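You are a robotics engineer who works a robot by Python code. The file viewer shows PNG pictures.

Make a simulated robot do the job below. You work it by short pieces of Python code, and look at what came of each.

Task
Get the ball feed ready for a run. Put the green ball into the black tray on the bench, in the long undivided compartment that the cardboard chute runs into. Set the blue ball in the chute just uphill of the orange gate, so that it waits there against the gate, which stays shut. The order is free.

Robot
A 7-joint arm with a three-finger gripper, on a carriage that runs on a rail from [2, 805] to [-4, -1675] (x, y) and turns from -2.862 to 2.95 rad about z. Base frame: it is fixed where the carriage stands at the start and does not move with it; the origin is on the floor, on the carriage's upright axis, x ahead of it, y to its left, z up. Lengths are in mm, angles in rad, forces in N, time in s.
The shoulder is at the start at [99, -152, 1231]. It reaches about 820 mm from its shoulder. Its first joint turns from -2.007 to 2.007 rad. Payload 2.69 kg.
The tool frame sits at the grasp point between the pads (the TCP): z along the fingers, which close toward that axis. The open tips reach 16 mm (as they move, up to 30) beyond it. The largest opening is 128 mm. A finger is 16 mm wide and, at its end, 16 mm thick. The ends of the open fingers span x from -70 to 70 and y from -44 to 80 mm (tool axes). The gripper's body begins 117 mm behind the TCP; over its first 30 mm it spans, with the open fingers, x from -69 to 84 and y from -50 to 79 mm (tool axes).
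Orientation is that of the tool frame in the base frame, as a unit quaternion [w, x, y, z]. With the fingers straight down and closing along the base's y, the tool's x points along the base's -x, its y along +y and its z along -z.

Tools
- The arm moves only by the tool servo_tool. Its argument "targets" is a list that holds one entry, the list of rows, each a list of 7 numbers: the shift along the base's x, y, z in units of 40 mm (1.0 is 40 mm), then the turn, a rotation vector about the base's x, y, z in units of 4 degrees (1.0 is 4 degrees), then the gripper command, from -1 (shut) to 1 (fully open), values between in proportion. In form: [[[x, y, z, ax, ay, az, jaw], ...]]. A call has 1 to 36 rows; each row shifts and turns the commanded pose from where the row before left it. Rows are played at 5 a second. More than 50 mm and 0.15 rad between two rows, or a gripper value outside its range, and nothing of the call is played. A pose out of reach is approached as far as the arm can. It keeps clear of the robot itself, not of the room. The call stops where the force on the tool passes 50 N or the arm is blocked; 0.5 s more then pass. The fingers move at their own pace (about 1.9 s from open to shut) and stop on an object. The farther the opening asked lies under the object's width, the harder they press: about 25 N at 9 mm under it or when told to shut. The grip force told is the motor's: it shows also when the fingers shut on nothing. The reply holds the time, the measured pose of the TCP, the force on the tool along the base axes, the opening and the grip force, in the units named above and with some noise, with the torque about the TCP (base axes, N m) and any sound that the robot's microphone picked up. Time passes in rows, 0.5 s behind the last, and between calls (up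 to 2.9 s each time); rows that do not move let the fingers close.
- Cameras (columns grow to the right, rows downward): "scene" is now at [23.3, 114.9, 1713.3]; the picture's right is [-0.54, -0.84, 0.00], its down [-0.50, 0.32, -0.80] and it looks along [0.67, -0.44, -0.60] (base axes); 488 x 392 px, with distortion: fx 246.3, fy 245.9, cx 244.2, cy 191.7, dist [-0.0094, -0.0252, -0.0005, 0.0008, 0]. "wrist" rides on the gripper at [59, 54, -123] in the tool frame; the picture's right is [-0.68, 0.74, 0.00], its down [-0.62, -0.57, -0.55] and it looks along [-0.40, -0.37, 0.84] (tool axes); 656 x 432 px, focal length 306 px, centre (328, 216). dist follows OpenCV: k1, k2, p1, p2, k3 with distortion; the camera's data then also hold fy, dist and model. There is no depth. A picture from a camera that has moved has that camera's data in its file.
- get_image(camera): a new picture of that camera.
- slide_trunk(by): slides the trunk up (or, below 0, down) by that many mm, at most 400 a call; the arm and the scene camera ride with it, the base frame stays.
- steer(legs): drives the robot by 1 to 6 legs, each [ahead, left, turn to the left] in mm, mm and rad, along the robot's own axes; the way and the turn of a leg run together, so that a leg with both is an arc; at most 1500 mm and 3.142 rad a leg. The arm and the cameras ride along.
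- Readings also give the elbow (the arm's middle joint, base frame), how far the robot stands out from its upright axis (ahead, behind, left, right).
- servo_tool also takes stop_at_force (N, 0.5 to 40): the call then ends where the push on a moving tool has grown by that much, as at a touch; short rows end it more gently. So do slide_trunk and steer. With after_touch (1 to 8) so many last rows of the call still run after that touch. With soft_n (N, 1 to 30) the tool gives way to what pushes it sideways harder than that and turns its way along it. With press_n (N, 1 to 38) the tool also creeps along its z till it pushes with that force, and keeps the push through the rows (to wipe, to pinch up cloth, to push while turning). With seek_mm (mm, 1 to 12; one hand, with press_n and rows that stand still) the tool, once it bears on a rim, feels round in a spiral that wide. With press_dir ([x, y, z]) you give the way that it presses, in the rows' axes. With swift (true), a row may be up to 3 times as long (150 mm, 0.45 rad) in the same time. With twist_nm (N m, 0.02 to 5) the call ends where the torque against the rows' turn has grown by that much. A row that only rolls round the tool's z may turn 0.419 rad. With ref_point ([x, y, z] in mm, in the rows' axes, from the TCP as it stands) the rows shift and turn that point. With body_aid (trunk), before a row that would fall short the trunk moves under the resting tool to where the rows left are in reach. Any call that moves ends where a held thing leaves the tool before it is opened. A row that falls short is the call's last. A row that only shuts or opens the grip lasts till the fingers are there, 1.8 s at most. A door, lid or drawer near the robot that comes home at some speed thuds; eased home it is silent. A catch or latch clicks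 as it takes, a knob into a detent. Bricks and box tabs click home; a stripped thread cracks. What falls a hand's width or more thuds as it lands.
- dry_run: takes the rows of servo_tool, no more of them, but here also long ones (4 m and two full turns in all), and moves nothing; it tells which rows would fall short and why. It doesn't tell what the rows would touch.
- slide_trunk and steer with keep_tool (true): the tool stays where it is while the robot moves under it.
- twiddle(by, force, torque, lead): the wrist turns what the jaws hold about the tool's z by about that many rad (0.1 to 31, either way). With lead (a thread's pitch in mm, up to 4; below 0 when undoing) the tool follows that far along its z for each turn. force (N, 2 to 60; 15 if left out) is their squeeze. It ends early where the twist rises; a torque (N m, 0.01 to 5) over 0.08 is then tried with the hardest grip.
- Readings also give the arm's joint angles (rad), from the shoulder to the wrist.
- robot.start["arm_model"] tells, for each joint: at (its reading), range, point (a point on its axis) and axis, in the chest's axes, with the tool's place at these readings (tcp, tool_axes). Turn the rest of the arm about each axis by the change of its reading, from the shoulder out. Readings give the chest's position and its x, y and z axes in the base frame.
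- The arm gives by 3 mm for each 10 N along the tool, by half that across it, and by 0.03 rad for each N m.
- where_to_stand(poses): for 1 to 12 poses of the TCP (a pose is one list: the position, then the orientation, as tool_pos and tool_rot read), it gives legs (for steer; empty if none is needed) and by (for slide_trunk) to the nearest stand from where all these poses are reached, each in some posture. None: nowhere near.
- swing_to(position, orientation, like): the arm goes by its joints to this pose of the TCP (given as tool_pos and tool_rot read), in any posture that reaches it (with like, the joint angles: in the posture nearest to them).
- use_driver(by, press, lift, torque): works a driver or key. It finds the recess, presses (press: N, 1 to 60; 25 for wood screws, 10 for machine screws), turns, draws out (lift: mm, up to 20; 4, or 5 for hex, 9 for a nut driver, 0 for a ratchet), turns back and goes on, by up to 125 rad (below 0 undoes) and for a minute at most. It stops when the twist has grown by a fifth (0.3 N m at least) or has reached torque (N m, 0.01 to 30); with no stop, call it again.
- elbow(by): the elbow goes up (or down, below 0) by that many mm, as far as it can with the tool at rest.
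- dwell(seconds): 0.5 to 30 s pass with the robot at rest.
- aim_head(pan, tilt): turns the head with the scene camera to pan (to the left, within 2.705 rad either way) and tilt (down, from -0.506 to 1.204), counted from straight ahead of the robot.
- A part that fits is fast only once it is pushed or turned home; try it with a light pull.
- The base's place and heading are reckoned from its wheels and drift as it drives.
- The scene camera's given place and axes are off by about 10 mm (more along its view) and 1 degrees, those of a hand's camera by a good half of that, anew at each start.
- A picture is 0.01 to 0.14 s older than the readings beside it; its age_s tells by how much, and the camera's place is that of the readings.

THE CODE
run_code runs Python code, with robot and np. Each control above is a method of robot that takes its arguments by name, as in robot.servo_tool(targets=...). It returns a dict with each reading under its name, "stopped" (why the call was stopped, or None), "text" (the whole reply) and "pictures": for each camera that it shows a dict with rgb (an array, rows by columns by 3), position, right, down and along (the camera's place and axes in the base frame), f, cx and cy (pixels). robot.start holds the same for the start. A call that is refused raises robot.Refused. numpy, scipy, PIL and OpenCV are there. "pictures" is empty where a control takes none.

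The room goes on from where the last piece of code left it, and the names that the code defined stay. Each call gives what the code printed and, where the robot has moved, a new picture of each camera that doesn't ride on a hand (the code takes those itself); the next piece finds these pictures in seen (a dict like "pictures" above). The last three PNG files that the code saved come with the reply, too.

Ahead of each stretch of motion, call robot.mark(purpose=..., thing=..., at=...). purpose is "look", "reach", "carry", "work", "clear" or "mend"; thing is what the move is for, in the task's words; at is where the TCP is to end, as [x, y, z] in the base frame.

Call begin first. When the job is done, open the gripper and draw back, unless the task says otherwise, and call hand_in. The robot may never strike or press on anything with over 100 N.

Request:
begin()

```text
The code runs in /workdir/runs/start0.
clock: 0.0
tool_pos: [93.2, -349.6, 1395.1]
tool_rot: [0.001, 0.0, 1.0, 0.0]
force: [0.4, 0.9, -0.1]
torque: [-0.01, 0.02, -0.02]
finger_gap: 127.9
finger_force: 0.0
joint angles: [1.318, 0.284, -0.108, 1.22, -1.19, 2.747, -2.793]
elbow: [97.9, -154.8, 1540.9]
trunk travel left (down, up): [-868.0, 122.0]
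robot x, y, heading: [-3.1, 0.0, 0.001]
stands out: [218.0, 218.0, 1015.0, 1885.0]
chest position: [0.3, -0.6, 1251.2]
chest axes: [[1.0, 0.0, 0.0], [0.0, 1.0, 0.0], [0.0, 0.0, 1.0]]
head pan, tilt: [-0.574, 0.639]
at 0 s; pictures: scene
```

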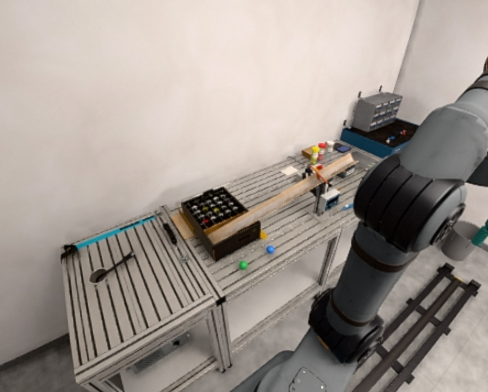

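```python
import json
from PIL import Image
s=robot.start
for k,v in s.items():
    if k not in('pictures','text'): print(k,v)
p=s['pictures']['scene']
print({k:v for k,v in p.items() if k!='rgb'})
im=Image.fromarray(p['rgb'])
im.crop((160,120,380,300)).resize((1320,1080),Image.BICUBIC).save('a.png')
w=robot.get_image(camera='wrist')['pictures']['wrist']
print({k:v for k,v in w.items() if k!='rgb'})
Image.fromarray(w['rgb']).save('w.png')
```

```text
stopped None
clock 0.0
tool_pos [93.2, -349.6, 1395.1]
tool_rot [0.001, 0.0, 1.0, 0.0]
force [0.4, 0.9, -0.1]
torque [-0.01, 0.02, -0.02]
finger_gap 127.9
finger_force 0.0
joint angles [1.318, 0.284, -0.108, 1.22, -1.19, 2.747, -2.793]
elbow [97.9, -154.8, 1540.9]
trunk travel left (down, up) [-868.0, 122.0]
robot x, y, heading [-3.1, 0.0, 0.001]
stands out [218.0, 218.0, 1015.0, 1885.0]
chest position [0.3, -0.6, 1251.2]
chest axes [[1.0, 0.0, 0.0], [0.0, 1.0, 0.0], [0.0, 0.0, 1.0]]
head pan, tilt [-0.574, 0.639]
arm_model {'at': [1.31772, 0.28466, -0.10769, 1.22033, -1.19049, 2.74715, -2.7927], 'range': [[-1.95477, 1.95477], [-2.35619, 2.35619], [-0.31416, 2.70526], [0.03491, 2.56563], [-2.86234, 2.86234], [-2.86234, 2.86234], [-3.00197, 3.00197]], 'point': [[60.0, 0.0, -100.0], [99.3, -152.0, -20.0], [99.3, -152.0, 0.0], [99.2, -156.0, 289.3], [97.6, -207.4, 353.8], [93.1, -349.4, 423.9], [93.1, -349.5, 353.9]], 'axis': [[0.0, 0.0, -1.0], [0.0, 0.0, -1.0], [0.9995, -0.0316, 0.0], [0.9995, -0.0316, 0.0], [-0.0284, -0.8964, 0.4424], [0.2958, -0.814, -0.4999], [0.0001, -0.0003, -1.0]], 'slides': [False, False, False, False, False, False, False], 'tcp': [93.1, -349.5, 143.9], 'tool_axes': [[-1.0, 0.0003, -0.0001], [0.0003, 1.0, -0.0003], [0.0001, -0.0003, -1.0]]}
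{'position': array([  23.3,  114.9, 1713.3]), 'right': array([-0.543 , -0.8397,  0.    ]), 'down': array([-0.5008,  0.3238, -0.8027]), 'along': array([ 0.674 , -0.4359, -0.5964]), 'f': 246.3, 'cx': 244.2, 'cy': 191.7, 'fy': 245.9, 'dist': array([-0.0094, -0.0252, -0.0005,  0.0008,  0.    ]), 'model': 'radial', 'age_s': 0.04}
{'position': array([  34.3, -295.9, 1518.5]), 'right': array([ 0.6767,  0.7363, -0.0012]), 'down': array([ 0.6157, -0.565 ,  0.5493]), 'along': array([ 0.4038, -0.3724, -0.8356]), 'f': 305.6, 'cx': 328.0, 'cy': 216.0, 'age_s': 0.045}
at 0 s; pictures: a.png, w.png
```

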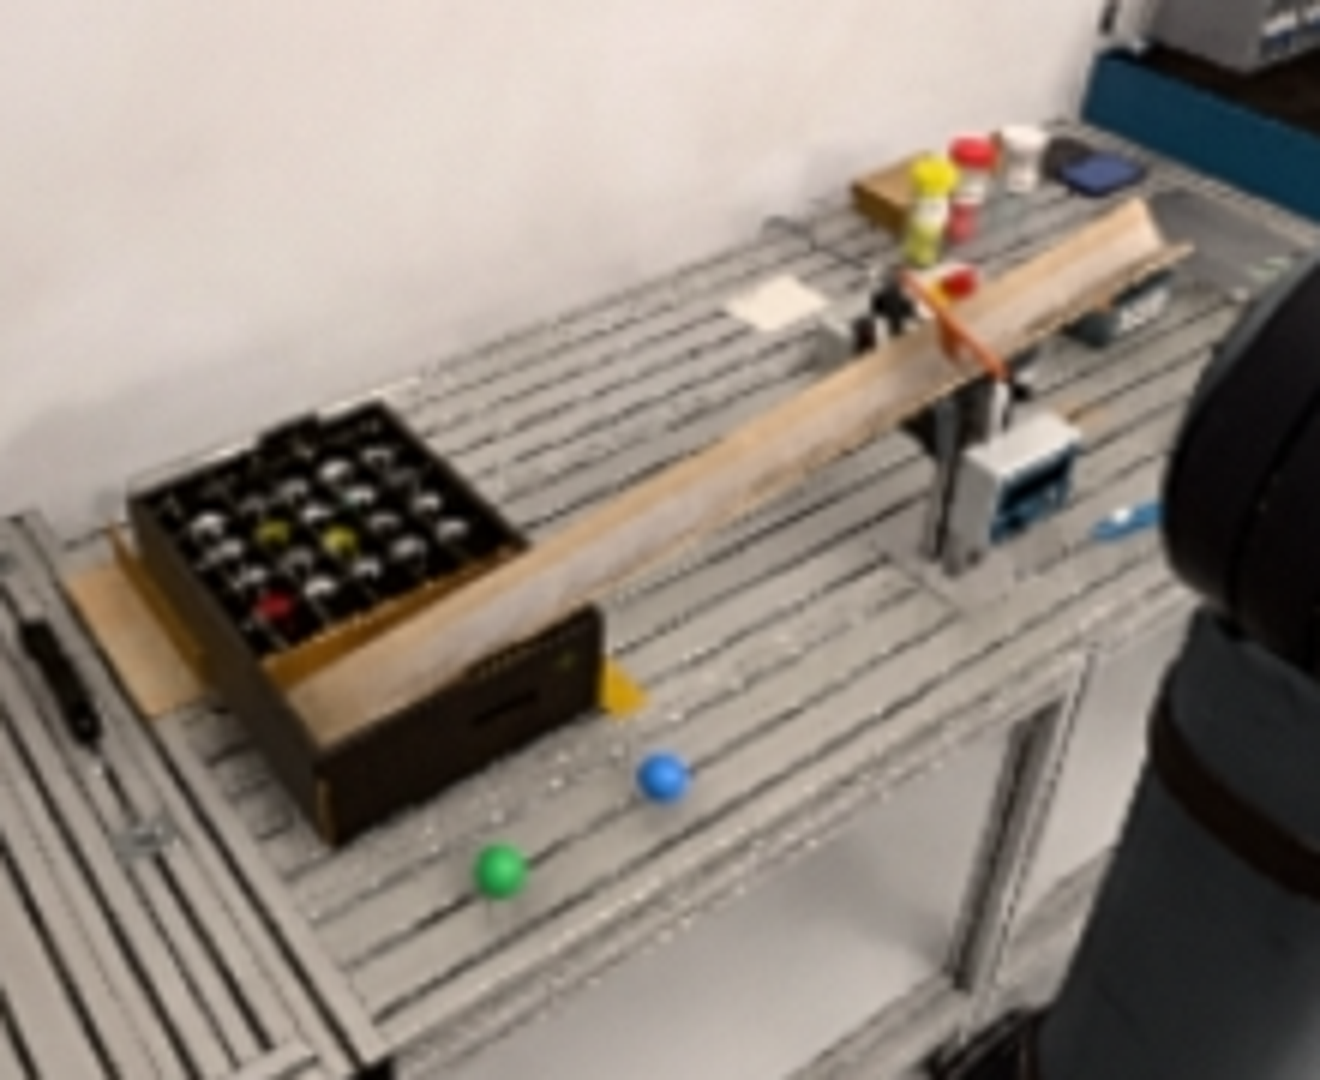

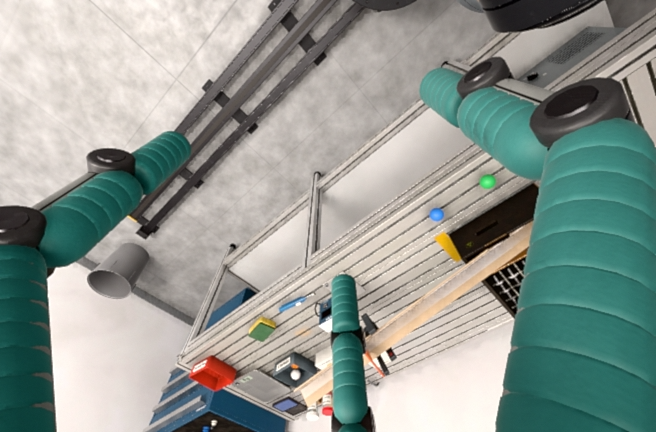

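```python
import cv2
from scipy.spatial.transform import Rotation as R
def ray(p,u,v):
    fx=p['f'];fy=p.get('fy',fx)
    if 'dist' in p and p['dist'] is not None:
        K=np.array([[fx,0,p['cx']],[0,fy,p['cy']],[0,0,1]])
        x,y=cv2.undistortPoints(np.array([[[u,v]]],float),K,np.array(p['dist'],float))[0,0]
    else:
        x=(u-p['cx'])/fx;y=(v-p['cy'])/fy
    d=np.array(p['right'])*x+np.array(p['down'])*y+np.array(p['along'])
    return np.array(p['position'],float),d/np.linalg.norm(d)
def proj(p,X):
    X=np.atleast_2d(np.array(X,float))-p['position']
    c=np.stack([X@p['right'],X@p['down'],X@p['along']],1)
    fx=p['f'];fy=p.get('fy',fx)
    K=np.array([[fx,0,p['cx']],[0,fy,p['cy']],[0,0,1]])
    d=np.array(p['dist'],float) if 'dist' in p else np.zeros(5)
    return cv2.projectPoints(c,np.zeros(3),np.zeros(3),K,d)[0][:,0]
def tri(*obs):
    A=np.zeros((3,3));b=np.zeros(3);rs=[]
    for p,u,v in obs:
        o,d=ray(p,u,v);M=np.eye(3)-np.outer(d,d);A+=M;b+=M@o;rs.append((o,M))
    X=np.linalg.solve(A,b)
    return X.round(1),[round(float(np.linalg.norm(M@(X-o))),1) for o,M in rs]
def onz(p,u,v,z):
    o,d=ray(p,u,v);return (o+d*(z-o[2])/d[2]).round(1)
def blob(p,col):
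    hsv=cv2.cvtColor(p['rgb'],cv2.COLOR_RGB2HSV)
    h,s_,v=[hsv[...,i].astype(int) for i in range(3)]
    m={'g':(h>50)&(h<76)&(s_>110)&(v>50),'b':(h>100)&(h<118)&(s_>110)&(v>110)}[col]
    n,l,st,c=cv2.connectedComponentsWithStats(m.astype(np.uint8))
    return [(c[i].round(2),st[i]) for i in range(1,n) if st[i,4]>15]
def crop(p,box,sc,name):
    im=Image.fromarray(p['rgb']).crop(box);im.resize((im.width*sc,im.height*sc),Image.BICUBIC).save(name)
S0=p;W0=w
for c in 'gb':
    print(c,blob(S0,c),blob(W0,c))
crop(W0,(260,160,560,432),4,'w.png')
```

```text
g [(array([242.85, 264.72]), array([240, 261,   7,   8,  47], dtype=int32))] [(array([487.24, 181.09]), array([480, 175,  16,  13, 164], dtype=int32))]
b [(array([269.93, 249.05]), array([267, 246,   7,   7,  42], dtype=int32))] [(array([436.3 , 214.04]), array([430, 208,  14,  13, 141], dtype=int32)), (array([224.97, 309.25]), array([208, 294,  35,  32, 274], dtype=int32)), (array([288.27, 304.66]), array([280, 298,  21,  13,  79], dtype=int32)), (array([191.98, 409.59]), array([158, 388,  56,  44, 378], dtype=int32)), (array([180.06, 402.51]), array([170, 397,  18,  13,  51], dtype=int32)), (array([205.12, 428.96]), array([203, 427,   6,   5,  26], dtype=int32))]
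at 0 s; pictures: w.png
```

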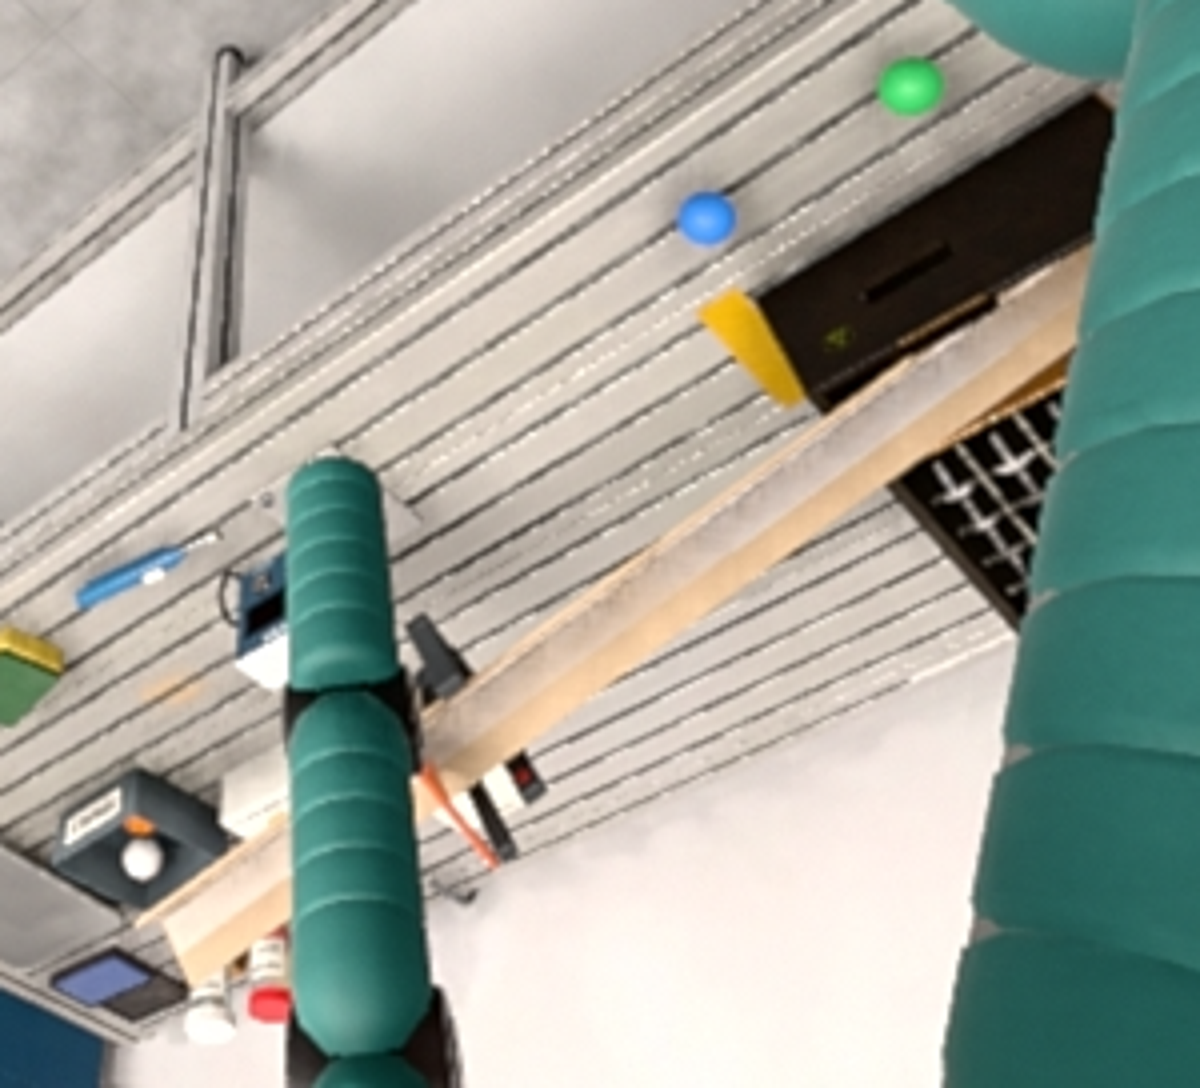

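```python
def sc(x,y): return (S0,160+(x+.5)/6-.5,120+(y+.5)/6-.5)
def wc(x,y): return (W0,260+(x+.5)/4-.5,160+(y+.5)/4-.5)
print('green',tri(sc(501,871),wc(911,86)))
print('blue',tri(sc(663,778),wc(707,218)))
print('tray near right bottom',tri(sc(600,708),wc(755,297)))
print('tray near right top',tri(sc(598,605),wc(810,395)))
print('tray near left bottom',tri(sc(332,843),wc(1098,93)))
print('gate far',tri(sc(906,275),wc(497,866)))
print('chute end near',tri(sc(1190,246),wc(138,922)))
print('chute end far',tri(sc(1140,198),wc(193,987)))
print('yellow',tri(sc(650,700),wc(698,315)))
```

```text
green (array([ 574.9, -238.6,  824.4]), [8.6, 8.6])
blue (array([ 578.7, -388.6,  821.7]), [10.8, 10.8])
tray near right bottom (array([ 680.3, -402.8,  798.9]), [10.6, 10.6])
tray near right top (array([ 692.4, -404.7,  900.4]), [13.4, 13.4])
tray near left bottom (array([ 670. , -150.9,  813.7]), [8.9, 8.9])
gate far (array([ 732.1, -735.4, 1079.3]), [9.7, 9.7])
chute end near (array([ 643.9, -992.2, 1065.4]), [14.0, 14.0])
chute end far (array([ 707.6, -998.1, 1084.3]), [12.4, 12.4])
yellow (array([ 665. , -442.5,  799.8]), [10.2, 10.2])
at 0 s; pictures: none, as the robot has not moved
```

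```python
q=[0,0,1,0]
for name,poses in dict(green=[[575,-239,822]+q,[575,-239,1050]+q],greentray=[[575,-239,822]+q,[720,-200,980]+q,[720,-200,850]+q],
   gtb=[[575,-239,822]+q,[720,-200,980]+q,[720,-200,850]+q,[579,-389,822]+q],gate=[[690,-780,1020]+q,[690,-780,1120]+q]).items():
    r=robot.where_to_stand(poses=poses);print(name,r['text'])
for pt in [(322,757),(598,605),(262,662),(525,545),(128,497),(385,400),(285,690)]:
    print(pt,onz(*sc(*pt),905))
# average several frames
def avg(cam,n=8):
    ps=[robot.get_image(camera=cam)['pictures'][cam] for i in range(n)]
    p=dict(ps[-1]);p['rgb']=np.mean([x['rgb'].astype(float) for x in ps],0).round().astype(np.uint8)
    for k in('position','right','down','along'): p[k]=np.mean([x[k] for x in ps],0)
    return p
S0a=avg('scene');W0a=avg('wrist')
def cropg(p,box,sc,name,g=0.6):
    a=(255*(p['rgb']/255.)**g).astype(np.uint8)
    im=Image.fromarray(a).crop(box);im.resize((im.width*sc,im.height*sc),Image.LANCZOS).save(name)
cropg(S0a,(170,175,290,280),10,'a.png')
print(robot.get_image(camera='scene')['text'])
```

```text
green legs: [[-0.2, -77.3, 0.0], [0.0, 0.0, 0.524]]
by: 0.0
greentray legs: None
by: None
gtb legs: None
by: None
gate legs: [[-1.8, -752.3, 0.0], [0.0, 0.0, 1.047]]
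by: 100.0
(322, 757) [ 684.2 -155.9  905. ]
(598, 605) [ 705.3 -411.4  905. ]
(262, 662) [ 792.6 -160.5  905. ]
(525, 545) [ 797.2 -402.7  905. ]
(128, 497) [1036.9 -148.4  905. ]
(385, 400) [1043.4 -406.6  905. ]
(285, 690) [ 756.9 -162.4  905. ]
taken
at 0 s; pictures: scene, a.png
```

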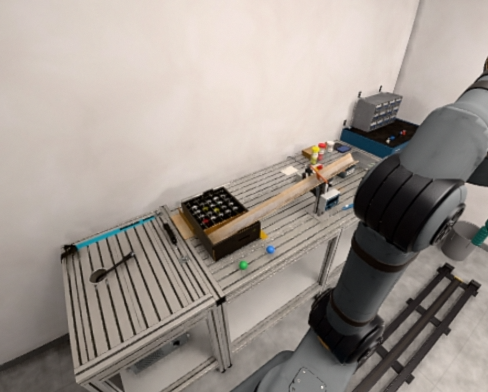

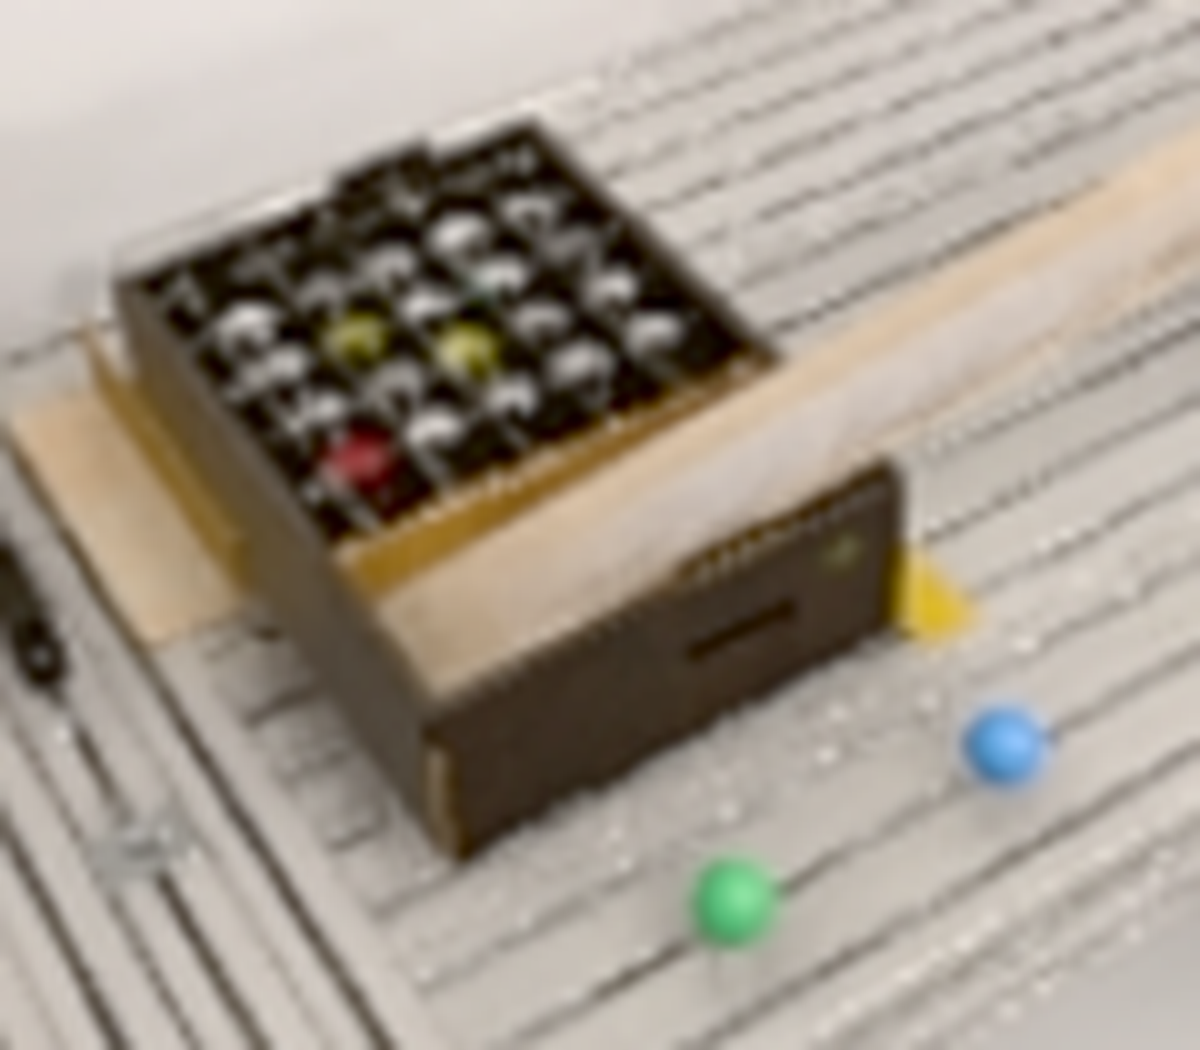

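```python
from scipy.optimize import least_squares
AM=s['arm_model'];at=np.array(AM['at']);rng=np.array(AM['range']);PT=np.array(AM['point']);AX=np.array(AM['axis']);AX/=np.linalg.norm(AX,axis=1)[:,None]
def fk(qj,chest=np.zeros(3)):
    Rm=np.eye(3);t=np.zeros(3);pts=[]
    for i in range(7):
        pts.append(Rm@PT[i]+t+chest)
        Ri=R.from_rotvec(AX[i]*(qj[i]-at[i])).as_matrix()
        t=Rm@(PT[i]-Ri@PT[i])+t;Rm=Rm@Ri
    return Rm@np.array(AM['tcp'])+t+chest,Rm@np.array(AM['tool_axes']).T,np.array(pts)
def ik(P,Rt,chest,q0):
    def f(qj):
        p_,r_,_=fk(qj,chest)
        return np.r_[p_-P,300*R.from_matrix(r_@Rt.as_matrix().T).as_rotvec(),1.0*(qj-q0)]
    r=least_squares(f,np.clip(q0,rng[:,0]+1e-3,rng[:,1]-1e-3),bounds=(rng[:,0],rng[:,1]))
    return r.x,np.linalg.norm(r.fun[:6])
R0=R.from_quat([0,1,0,0])
def ori(yaw,lean,roll=0): return R.from_euler('x',roll,degrees=True)*R.from_euler('y',-lean,degrees=True)*R.from_euler('z',yaw,degrees=True)*R0
def wq(r): x=r.as_quat();return [float(x[3]),float(x[0]),float(x[1]),float(x[2])]
def rq(q): return R.from_quat([q[1],q[2],q[3],q[0]])
print(ori(30,20).as_matrix().round(2))
from scipy.spatial.transform import Slerp
def track(q0,P0,Ra,P1,Rb,chest,n=15):
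    sl=Slerp([0,1],R.concatenate([Ra,Rb]));q_=q0.copy();worst=0
    for t in np.linspace(0,1,n)[1:]:
        q_,e=ik(P0+(P1-P0)*t,sl(t),chest,q_);worst=max(worst,e)
    return q_,worst
for yb in (-430,):
  ch=np.array([0,yb,1251.2])
  for yaw in (30,150,-90):
    q_=at.copy();P=np.array([93,-350+yb,1395.]);Ra=R0
    for P1 in ([520,-260,1100],[570,-239,840],[720,-200,900],[575,-389,840],[685,-780,1060]):
        P1=np.array(P1,float);Rb=ori(yaw,20)
        q_,e=track(q_,P,Ra,P1,Rb,ch);P=P1;Ra=Rb
        print(yb,yaw,P1,q_.round(2),round(e,1))
```

```text
[[-0.81 -0.47  0.34]
 [-0.5   0.87  0.  ]
 [-0.3  -0.17 -0.94]]
-430 30 [ 520. -260. 1100.] [-1.21  1.14  0.33  2.07 -0.18  0.46 -0.51] 0.0
-430 30 [ 570. -239.  840.] [-1.54  1.46  1.27  1.46 -0.42  0.08 -0.06] 0.0
-430 30 [ 720. -200.  900.] [-0.93  0.71  1.3   1.02 -0.3   0.57 -0.32] 0.0
-430 30 [ 575. -389.  840.] [-1.54  1.81  1.31  1.32  0.45  0.22 -1.34] 0.0
-430 30 [ 685. -780. 1060.] [-0.01  0.77  1.15  0.62 -0.11  1.33 -1.74] 0.0
-430 150 [ 520. -260. 1100.] [-1.17  1.09  0.32  2.09 -0.19  0.44 -2.58] 4.0
-430 150 [ 570. -239.  840.] [-1.54  1.45  1.27  1.46 -0.44  0.08 -2.14] 0.0
-430 150 [ 720. -200.  900.] [-0.91  0.69  1.29  1.03 -0.31  0.56 -2.41] 0.0
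-430 150 [ 575. -389.  840.] [-1.95  2.15  1.52  0.78 -0.07  0.58 -3.  ] 10.1
-430 150 [ 685. -780. 1060.] [ 0.45  0.18  0.95  1.06 -2.6  -1.01  0.02] 30.2
-430 -90 [ 520. -260. 1100.] [-1.24  1.18  0.34  2.05 -0.18  0.47  1.57] 0.0
-430 -90 [ 570. -239.  840.] [-1.54  1.46  1.27  1.45 -0.41  0.09  2.02] 0.0
-430 -90 [ 720. -200.  900.] [-0.94  0.72  1.3   1.01 -0.3   0.58  1.76] 0.0
-430 -90 [ 575. -389.  840.] [-1.54  1.81  1.32  1.32  0.45  0.22  0.76] 0.0
-430 -90 [ 685. -780. 1060.] [-0.01  0.77  1.15  0.62 -0.11  1.33  0.36] 0.0
at 0 s; pictures: none, as the robot has not moved
```

```python
def rows_between(P0,Ra,P1,Rb,j0,j1=None,step=40,rstep=0.13,n=None):
    P0=np.array(P0,float);P1=np.array(P1,float)
    if j1 is None:j1=j0
    rv=(Rb*Ra.inv()).as_rotvec()
    if n is None:n=max(1,int(np.ceil(max(np.linalg.norm(P1-P0)/step,np.linalg.norm(rv)/rstep))))
    return [[*((P1-P0)/n/40),*(np.degrees(rv)/n/4),j0+(j1-j0)*(i+1)/n] for i in range(n)]
def L(rows): return [[[float(x) for x in r] for r in rows]]
for yb in (-420,-480):
  for yaw in (30,-90,150):
    off=np.array([0,-yb,0])
    wps=[([520,-260,1100],0),([575,-239,840],0),([590,-230,1000],10),([730,-190,1000],20),([730,-190,860],20),([730,-190,1000],20),([579,-389,1000],0),([579,-389,840],0),([590,-450,1050],10),([685,-780,1170],20),([685,-780,1060],20)]
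    P=np.array(s['tool_pos']);Ra=R0;rows=[]
    for P1,ln in wps:
        P1=np.array(P1)+off;Rb=ori(yaw,ln)
        rows+=rows_between(P,Ra,P1,Rb,1,n=1);P=P1;Ra=Rb
    print(yb,yaw,robot.dry_run(targets=L(rows))['text'])
```

```text
-420 30 every row is in reach
-420 -90 every row is in reach
-420 150 would fall short: row 10, 11 (row 10: joint 7 at its end (1 is at the shoulder); short by 188.0 mm and 0.087 rad; another posture of the arm reaches the last pose; with body_aid the robot looks for a place from which the rows are in reach)
-480 30 every row is in reach
-480 -90 every row is in reach
-480 150 would fall short: row 10, 11 (row 10: joint 7 at its end (1 is at the shoulder); short by 131.0 mm and 0.052 rad; another posture of the arm reaches the last pose; with body_aid the robot looks for a place from which the rows are in reach)
at 0 s; pictures: scene
```

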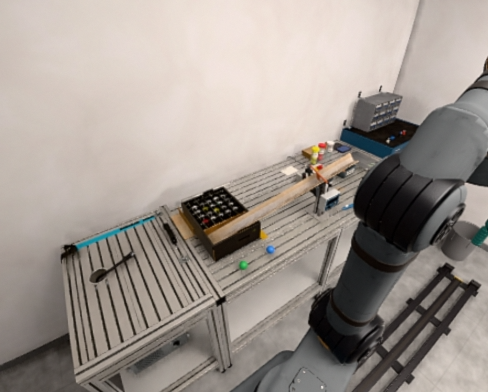

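```python
robot.mark(purpose='reach',thing='green ball',at=[93,-800,1395])
r=robot.steer(legs=[[0,-450,0]]);print(r['text'])
S1=avg('scene');W1=avg('wrist')
Image.fromarray(W1['rgb']).save('w.png')
```

```text
clock: 2.8
tool_pos: [91.7, -797.5, 1396.3]
tool_rot: [0.001, 0.0, 1.0, -0.001]
force: [-0.7, -0.4, 0.4]
torque: [-0.02, -0.02, -0.06]
finger_gap: 127.9
finger_force: 0.0
joint angles: [1.318, 0.284, -0.108, 1.22, -1.19, 2.747, -2.793]
elbow: [96.8, -606.3, 1542.1]
trunk travel left (down, up): [-868.0, 122.0]
robot x, y, heading: [4.1, -450.0, -0.002]
stands out: [219.0, 219.0, 1464.0, 1437.0]
chest position: [-0.9, -447.5, 1251.3]
chest axes: [[1.0, -0.0015, 0.0], [0.0015, 1.0, -0.0012], [0.0, 0.0012, 1.0]]
head pan, tilt: [-0.574, 0.639]
at 3 s; pictures: scene, w.png
```

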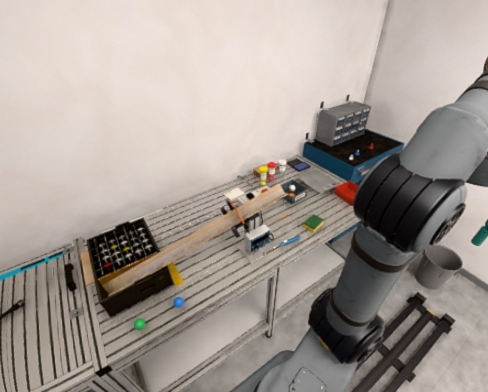

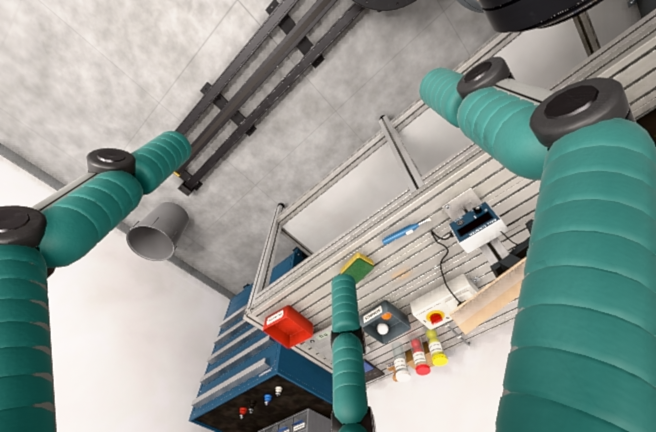

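```python
cropg(S1,(80,210,200,340),9,'a.png',0.7)
cropg(S1,(200,160,320,260),10,'b.png',1.0)
crop(W1,(370,170,550,390),5,'w.png')
for c in 'gb':
    a=blob(S0a,c)[0][0];b=[x for x in blob(S1,c) if x[0][1]>280][0][0]
    print(c,a,b,tri((S0a,*a),(S1,*b)))
print({k:v for k,v in S1.items() if k!='rgb'})
```

```text
g [242.85 264.72] [139.17 323.68] (array([ 583.1, -243.8,  816. ]), [6.4, 6.4])
b [269.93 249.05] [178.21 301.69] (array([ 584.5, -393. ,  821.6]), [6.8, 6.8])
{'position': array([  22.4, -331.6, 1713.2]), 'right': array([-0.5442, -0.8389,  0.001 ]), 'down': array([-0.5003,  0.3236, -0.8031]), 'along': array([ 0.6734, -0.4376, -0.5958]), 'f': 246.3, 'cx': 244.2, 'cy': 191.7, 'fy': 245.9, 'dist': array([-0.0094, -0.0252, -0.0005,  0.0008,  0.    ]), 'model': 'radial', 'age_s': 0.021}
at 3 s; pictures: a.png, b.png, w.png
```

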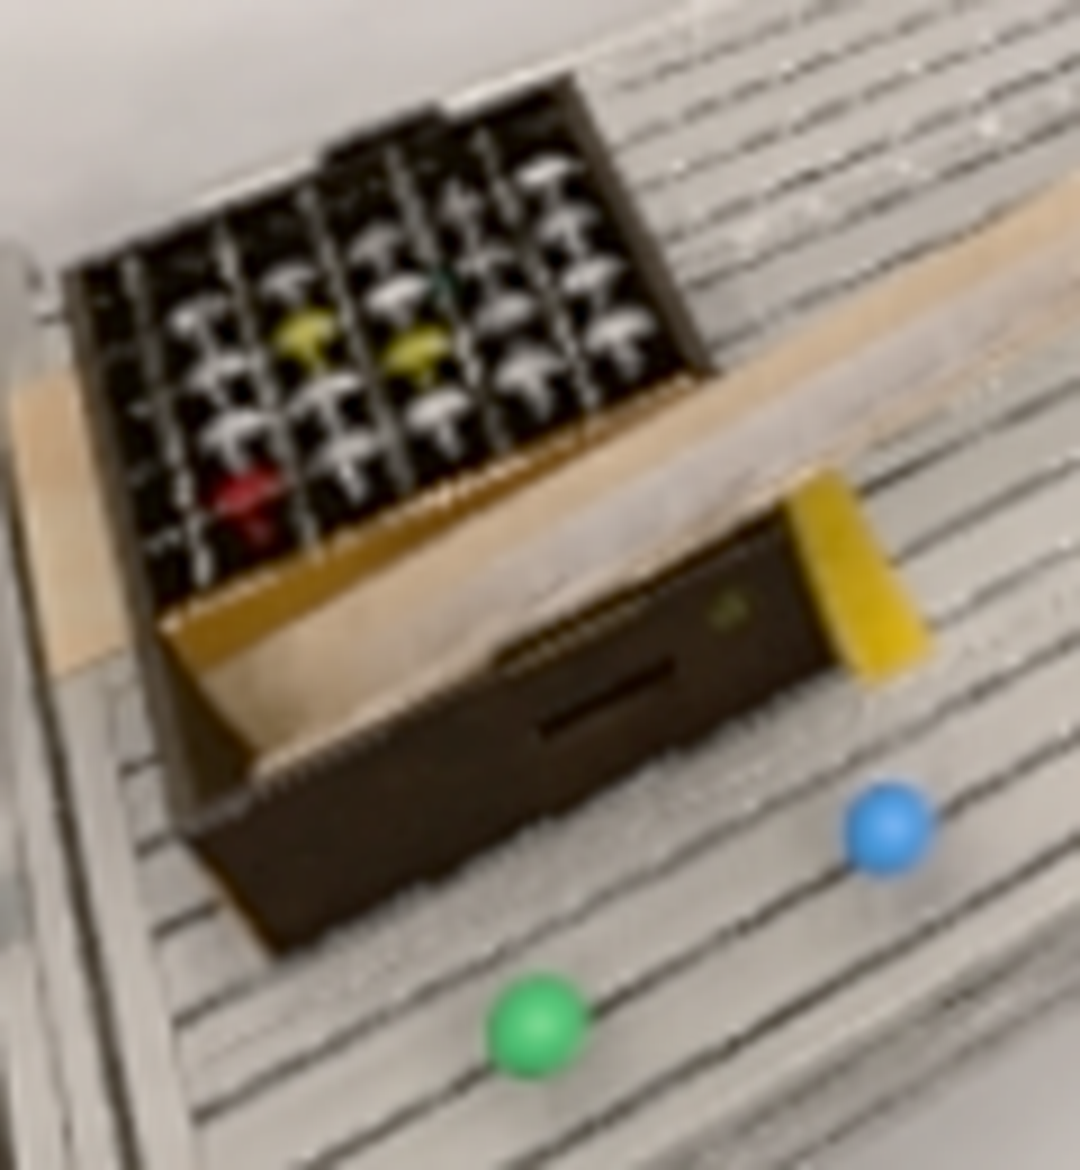

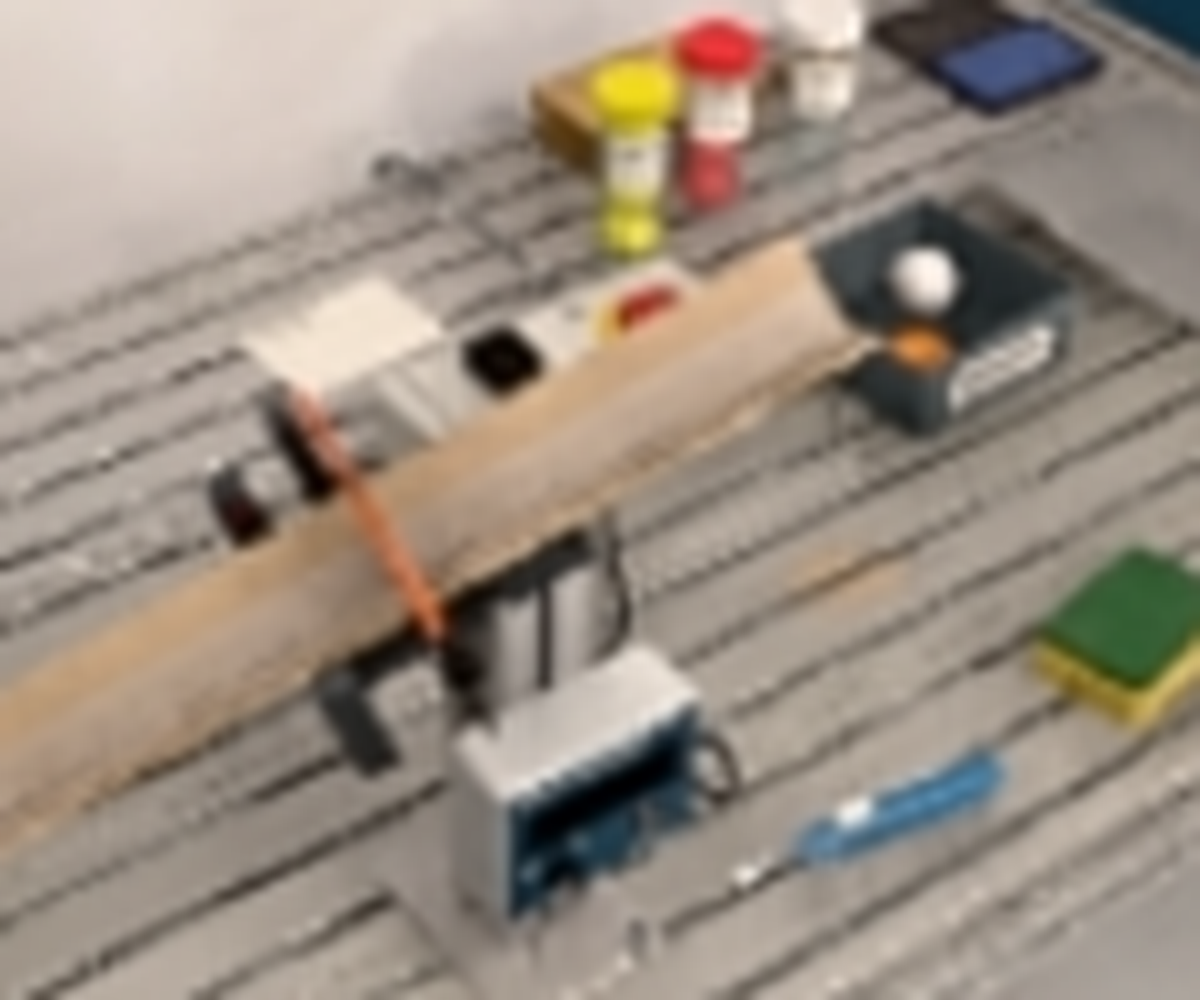

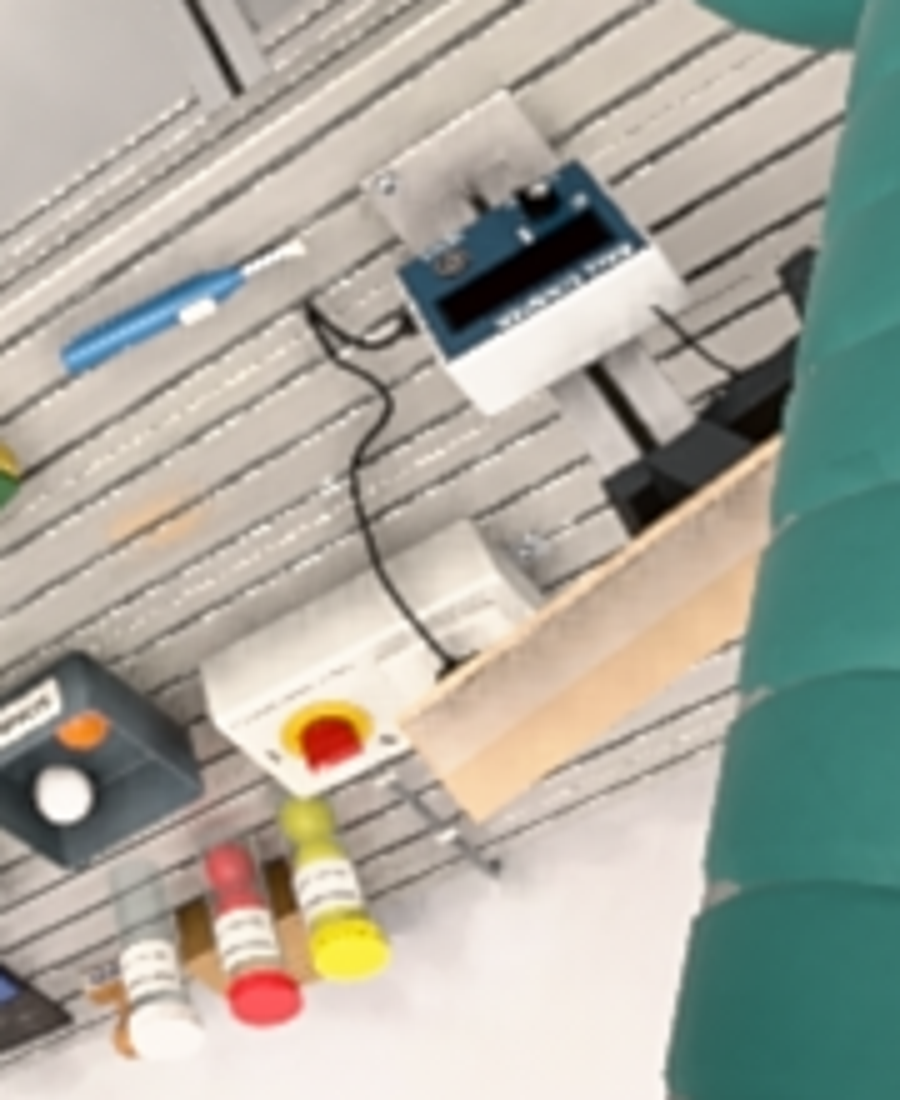

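```python
def jaw(g): return g/64.-1
state=dict(r=r,j=1.0)
def cur(): 
    return np.array(state['r']['tool_pos'],float),rq(state['r']['tool_rot'])
def path(ctrl,Rb,j1,n,Ra=None,P0=None,rot=(0,1),jw=(0,1)):
    # Bezier path from the present pose, eased in and out
    p0,ra=cur()
    if P0 is not None:p0=np.array(P0,float)
    if Ra is not None:ra=Ra
    C=np.array([p0]+[np.array(c,float) for c in ctrl])
    from math import comb
    m=len(C)-1;tt=np.linspace(0,1,400)
    B=sum(comb(m,i)*(tt**i*(1-tt)**(m-i))[:,None]*C[i] for i in range(m+1))
    sl=np.r_[0,np.cumsum(np.linalg.norm(np.diff(B,axis=0),axis=1))];sl/=max(sl[-1],1e-9)
    v=np.array([min(i+1,n-i,3) for i in range(n)],float);u=np.r_[0,np.cumsum(v)]/v.sum()
    Ps=np.stack([np.interp(u,sl,B[:,k]) for k in range(3)],1)
    rv=np.degrees((Rb*ra.inv()).as_rotvec())
    ur=np.clip((u-rot[0])/(rot[1]-rot[0]),0,1);uj=np.clip((u-jw[0])/(jw[1]-jw[0]),0,1)
    rows=[[*((Ps[i+1]-Ps[i])/40),*(rv*(ur[i+1]-ur[i])/4),state['j']+(j1-state['j'])*uj[i+1]] for i in range(n)]
    return rows
def go(rows,**k):
    r=robot.servo_tool(targets=L(rows),**k);state['r']=r;state['j']=rows[-1][6]
    print({x:r[x] for x in('stopped','clock','tool_pos','tool_rot','force','torque','finger_gap','finger_force','joint angles','elbow','chest position')})
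    if 'sound' in r['text'] or 'heard' in r['text']: print(r['text'])
    return r
rows=path([[480,-700,1330],[560,-300,1120]],ori(30,0),jaw(76),22)
print(np.abs(np.array(rows)).max(0),max(np.linalg.norm(x[:3])*40 for x in rows))
d=robot.dry_run(targets=L(rows))['text'];print(d)
if 'every row' in d:
    robot.mark(purpose='reach',thing='green ball',at=[581,-243,835])
    go(rows)
    W2=avg('wrist');crop(W2,(0,0,656,432),2,'w.png')
```

```text
[0.90946677 0.84071563 0.44355419 0.00102452 0.00177452 0.37499975
 0.98645833] 39.03884286865799
every row is in reach
{'stopped': None, 'clock': 7.7, 'tool_pos': [558.7, -300.8, 1119.6], 'tool_rot': [-0.004, -0.258, 0.966, -0.001], 'force': [0.3, 0.6, 0.2], 'torque': [-0.01, -0.01, -0.02], 'finger_gap': 76.9, 'finger_force': 0.0, 'joint angles': [-0.344, 0.079, 0.435, 1.714, -0.321, 1.173, -0.581], 'elbow': [356.9, -356.1, 1494.3], 'chest position': [-1.0, -449.6, 1251.9]}
at 8 s; pictures: scene, w.png
```

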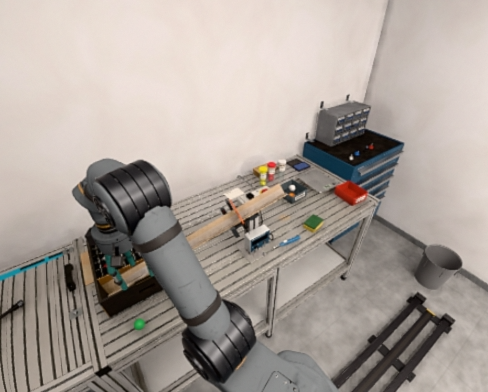

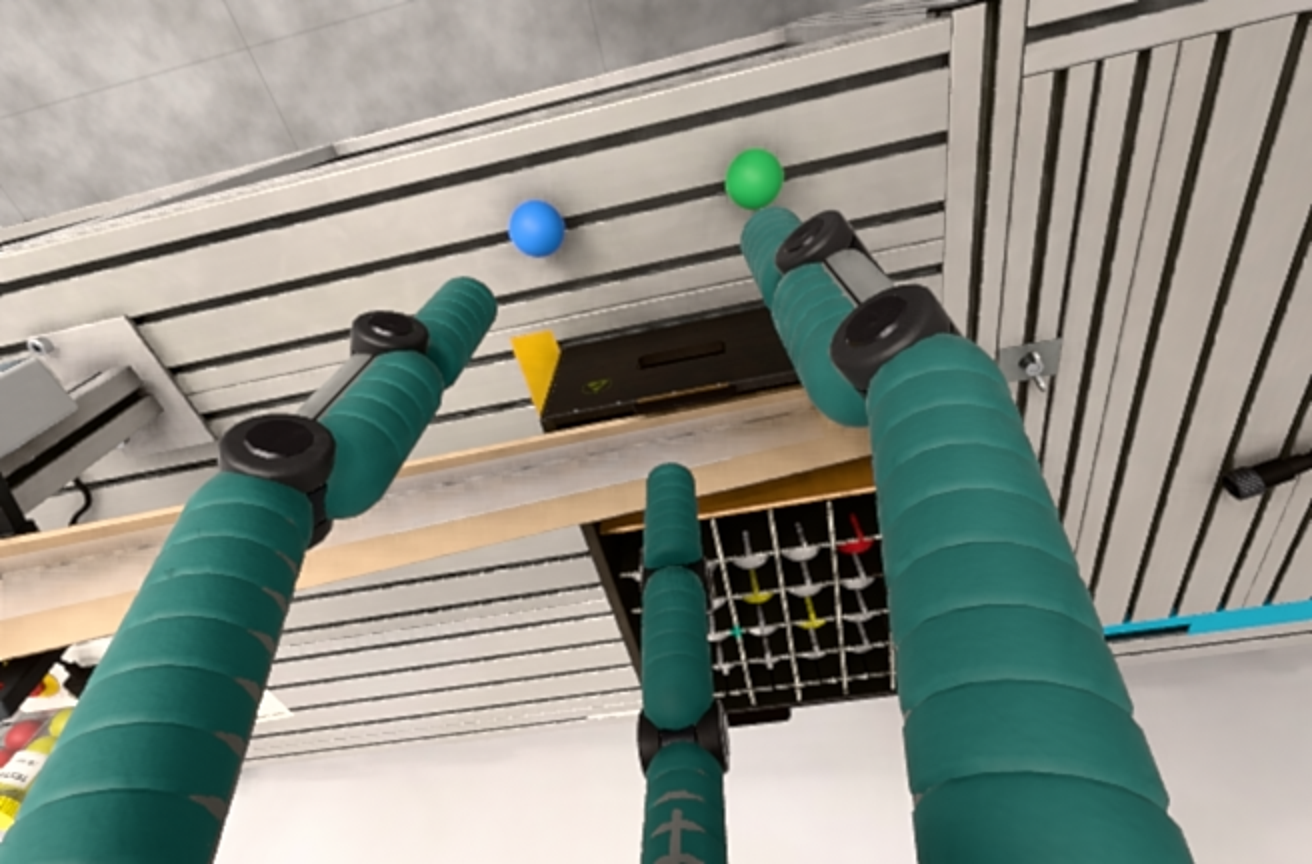

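```python
from scipy.ndimage import map_coordinates
def ballfit(p,u,v,rad,col,angs=None):
    im=p['rgb'].astype(float)
    f={'g':im[...,1]-0.5*(im[...,0]+im[...,2]),'b':im[...,2]-im[...,0],'g2':im[...,1]-im[...,2],'b2':im[...,2]-im[...,1]}[col]
    pts=[]
    for a in (np.radians(angs) if angs is not None else np.linspace(0,2*np.pi,72,endpoint=False)):
        rr=np.arange(rad*0.6,rad*1.45,0.1)
        val=map_coordinates(f,[v+rr*np.sin(a),u+rr*np.cos(a)],order=3)
        g=np.gradient(val);i=np.argmin(g)
        pts.append((u+rr[i]*np.cos(a),v+rr[i]*np.sin(a)))
    D=np.array([ray(p,*x)[1] for x in pts])
    def res(x):
        return (np.arccos(np.clip(D@ray(p,x[0],x[1])[1],-1,1))-x[2])*p['f']
    o=least_squares(res,[u,v,rad/p['f']],loss='cauchy',f_scale=0.3,x_scale=[1,1,0.003])
    return o.x,np.median(np.abs(o.fun))
obs={'g':[],'b':[]}
for c,p_,u,v,rad in [('g',W0a,487.2,181.1,7.5),('b',W0a,436.3,214,7),('g',W2,377,89,14.5),('b',W2,268,114,14)]:
    x,e=ballfit(p_,u,v,rad,c);obs[c].append((p_,x))
    o,d=ray(p_,x[0],x[1]);print(c,x,e,'if D=40:',(o+d*20/np.sin(x[2])).round(1))
for c in 'gb':
    X,e=tri(*[(p_,x[0],x[1]) for p_,x in obs[c]]);print(c,X,e,[2*np.linalg.norm(X-p_['position'])*np.sin(x[2]) for p_,x in obs[c]])
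```

```text
g [4.87183211e+02 1.81241583e+02 2.00850994e-02] 0.057796646945270196 if D=40: [ 637.3 -229.7  728.8]
b [4.36141113e+02 2.14298648e+02 2.00099015e-02] 0.060867324182078714 if D=40: [ 637.2 -398.3  727.8]
g [3.76609275e+02 8.91817683e+01 4.15892481e-02] 0.08995537775984337 if D=40: [ 581.8 -236.7  773.3]
b [2.67888789e+02 1.14001549e+02 4.08422818e-02] 0.0722513667086875 if D=40: [ 580.6 -400.1  775.9]
g [ 573.7 -238.6  811.8] [2.0, 2.0] [np.float64(35.78427099717474), np.float64(36.72922058266593)]
b [ 572.1 -388.8  814.1] [1.7, 1.7] [np.float64(35.658804117255976), np.float64(36.677774188336834)]
at 8 s; pictures: none, as the robot has not moved
```

```python
rows=path([[572,-240,1030],[572,-240,905]],ori(30,0),jaw(68),9)
go(rows)
W3=avg('wrist');crop(W3,(0,0,656,432),2,'w.png');print(blob(W3,'g'),blob(W3,'b'))
```

```text
{'stopped': None, 'clock': 9.9, 'tool_pos': [574.2, -239.8, 906.1], 'tool_rot': [0.0, -0.258, 0.966, 0.001], 'force': [-0.3, -0.2, -0.2], 'torque': [0.03, 0.04, -0.03], 'finger_gap': 68.0, 'finger_force': 0.0, 'joint angles': [-0.438, 0.072, 1.004, 1.663, -0.136, 0.552, -0.302], 'elbow': [444.2, -290.3, 1375.5], 'chest position': [-0.8, -449.6, 1251.9]}
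[(array([326.89, 145.34]), array([ 302,  120,   51,   52, 2079], dtype=int32))] [(array([138.07, 185.14]), array([ 111,  162,   53,   47, 1929], dtype=int32))]
at 10 s; pictures: scene, w.png
```

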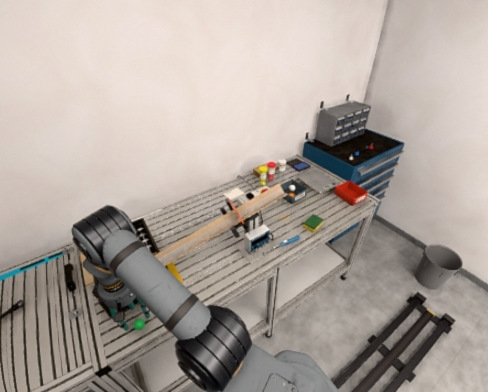

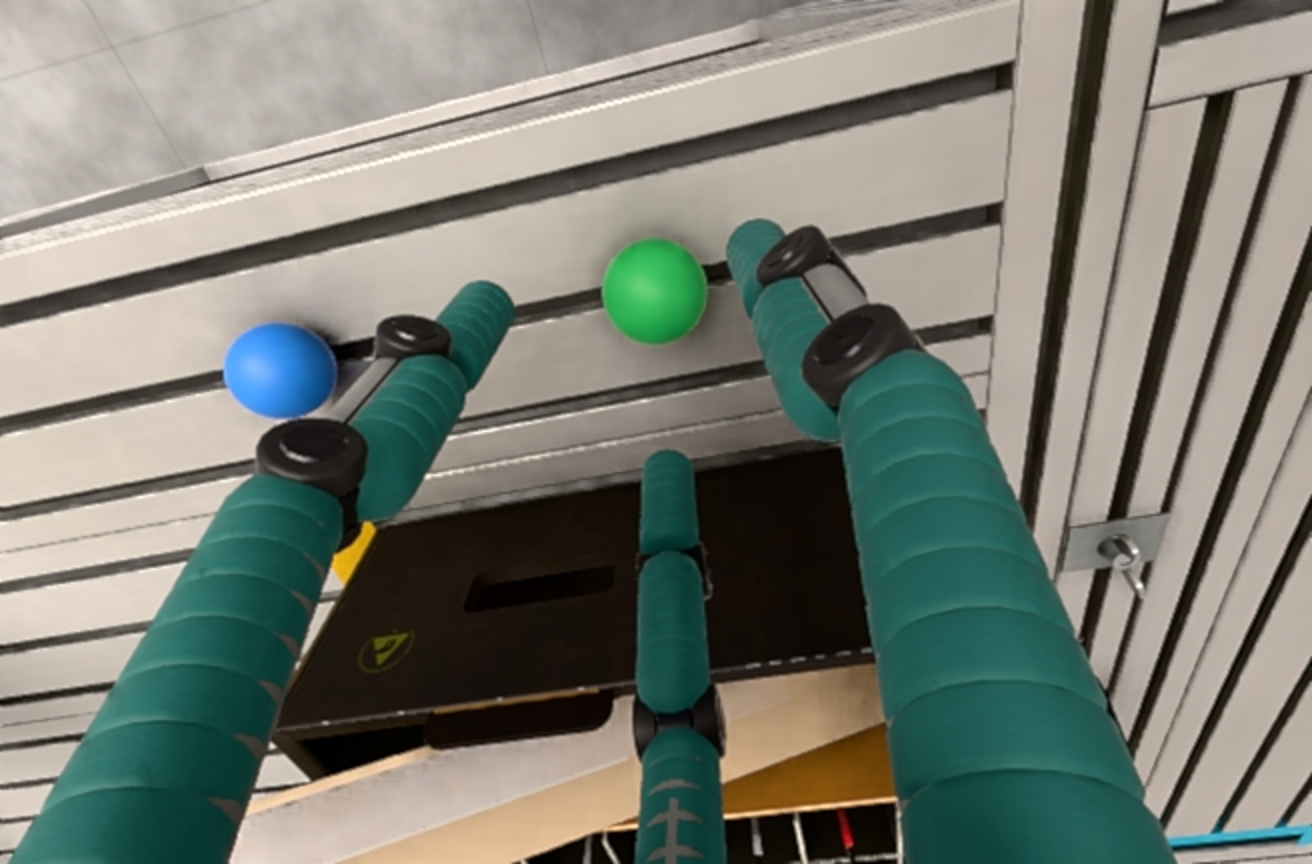

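```python
for c,p_,u,v,rad in [('g',W3,326.9,145.3,26),('b',W3,139,185,25.5)]:
    x,e=ballfit(p_,u,v,rad,c);obs[c].append((p_,x));print(c,x,e)
for c in 'gb':
    X,e=tri(*[(p_,x[0],x[1]) for p_,x in obs[c]]);print(c,X,e,[round(2*np.linalg.norm(X-p_['position'])*np.sin(x[2]),2) for p_,x in obs[c]])
def tipfit(p,u,v,rad,a0,a1):
    im=p['rgb'].astype(float);f=-im[...,0]
    pts=[]
    for a in np.radians(np.linspace(a0,a1,40)):
        rr=np.arange(rad*0.6,rad*1.5,0.1)
        val=map_coordinates(f,[v+rr*np.sin(a),u+rr*np.cos(a)],order=3)
        i=np.argmin(np.gradient(val));pts.append((u+rr[i]*np.cos(a),v+rr[i]*np.sin(a)))
    D=np.array([ray(p,*x)[1] for x in pts])
    o=least_squares(lambda x:(np.arccos(np.clip(D@ray(p,x[0],x[1])[1],-1,1))-x[2])*p['f'],[u,v,rad/p['f']],loss='cauchy',f_scale=0.3,x_scale=[1,1,0.003])
    return o.x,np.median(np.abs(o.fun))
# nominal camera in the tool frame
Rt0=rq(s['tool_rot']).as_matrix()
def camR(p):
    M=np.stack([p['right'],p['down'],p['along']],1);U,_,V=np.linalg.svd(M);return U@V
Rc=Rt0.T@camR(W0a);tc=Rt0.T@(W0a['position']-np.array(s['tool_pos']));print(Rc.round(3),tc)
tips=[]
for k,(p_,gap,lst) in enumerate([(W1,127.9,[(172,149,18,-125,35),(440,88,19,-225,-65),(343,286,12,-175,-5)]),
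   (W2,76.9,[(233,153,14.5,-140,20),(386,119,15,-195,-40),(335,243,11.5,-175,-5)]),
   (W3,68.0,[(242,155,14.5,-140,20),(378,124,15,-195,-40),(333,237,12,-175,-5)])]):
    for az,t in zip((-30,90,210),lst):
        x,e=tipfit(p_,*t);tips.append((k,gap,az,x))
        dcam=np.array([(x[0]-328)/305.6,(x[1]-216)/305.6,1]);dcam/=np.linalg.norm(dcam)
        print(gap,az,x.round(3),round(e,2),(tc+Rc@dcam*8/np.sin(x[2])).round(1))
```

```text
g [3.26854055e+02 1.45765151e+02 8.17961118e-02] 0.14720634974292274
b [1.40432263e+02 1.85203065e+02 6.57140711e-02] 0.08916286316365094
g [ 572.6 -239.9  814.8] [3.2, 1.0, 2.2] [np.float64(35.66), np.float64(36.46), np.float64(37.05)]
b [ 571.1 -388.7  816.7] [2.2, 1.5, 0.8] [np.float64(35.55), np.float64(36.46), np.float64(36.47)]
[[-0.677 -0.617 -0.402]
 [ 0.736 -0.565 -0.372]
 [ 0.003 -0.548  0.836]] [  58.65308245   53.7        -123.51755308]
127.9 -30 [1.70972e+02 1.51344e+02 5.60000e-02] 0.98 [ 68.1 -24.8  -5.2]
127.9 90 [4.38499e+02 8.80670e+01 5.30000e-02] 0.1 [ 7.7 70.8 16.4]
127.9 210 [3.43075e+02 2.85271e+02 4.00000e-02] 0.23 [-54.3 -37.5  16.4]
76.9 -30 [2.32473e+02 1.53548e+02 4.60000e-02] 0.09 [ 48.2 -25.5  30.5]
76.9 90 [3.86302e+02 1.20871e+02 5.10000e-02] 0.17 [ 8.6 45.4 25. ]
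76.9 210 [3.34831e+02 2.43388e+02 4.10000e-02] 0.09 [-33.  -25.2  29.3]
68.0 -30 [2.41392e+02 1.55484e+02 4.70000e-02] 0.09 [ 44.4 -22.3  29.5]
68.0 90 [3.78502e+02 1.25789e+02 4.90000e-02] 0.06 [ 7.6 40.8 30.2]
68.0 210 [3.33275e+02 2.36688e+02 4.10000e-02] 0.11 [-30.6 -24.3  33.1]
at 10 s; pictures: none, as the robot has not moved
```

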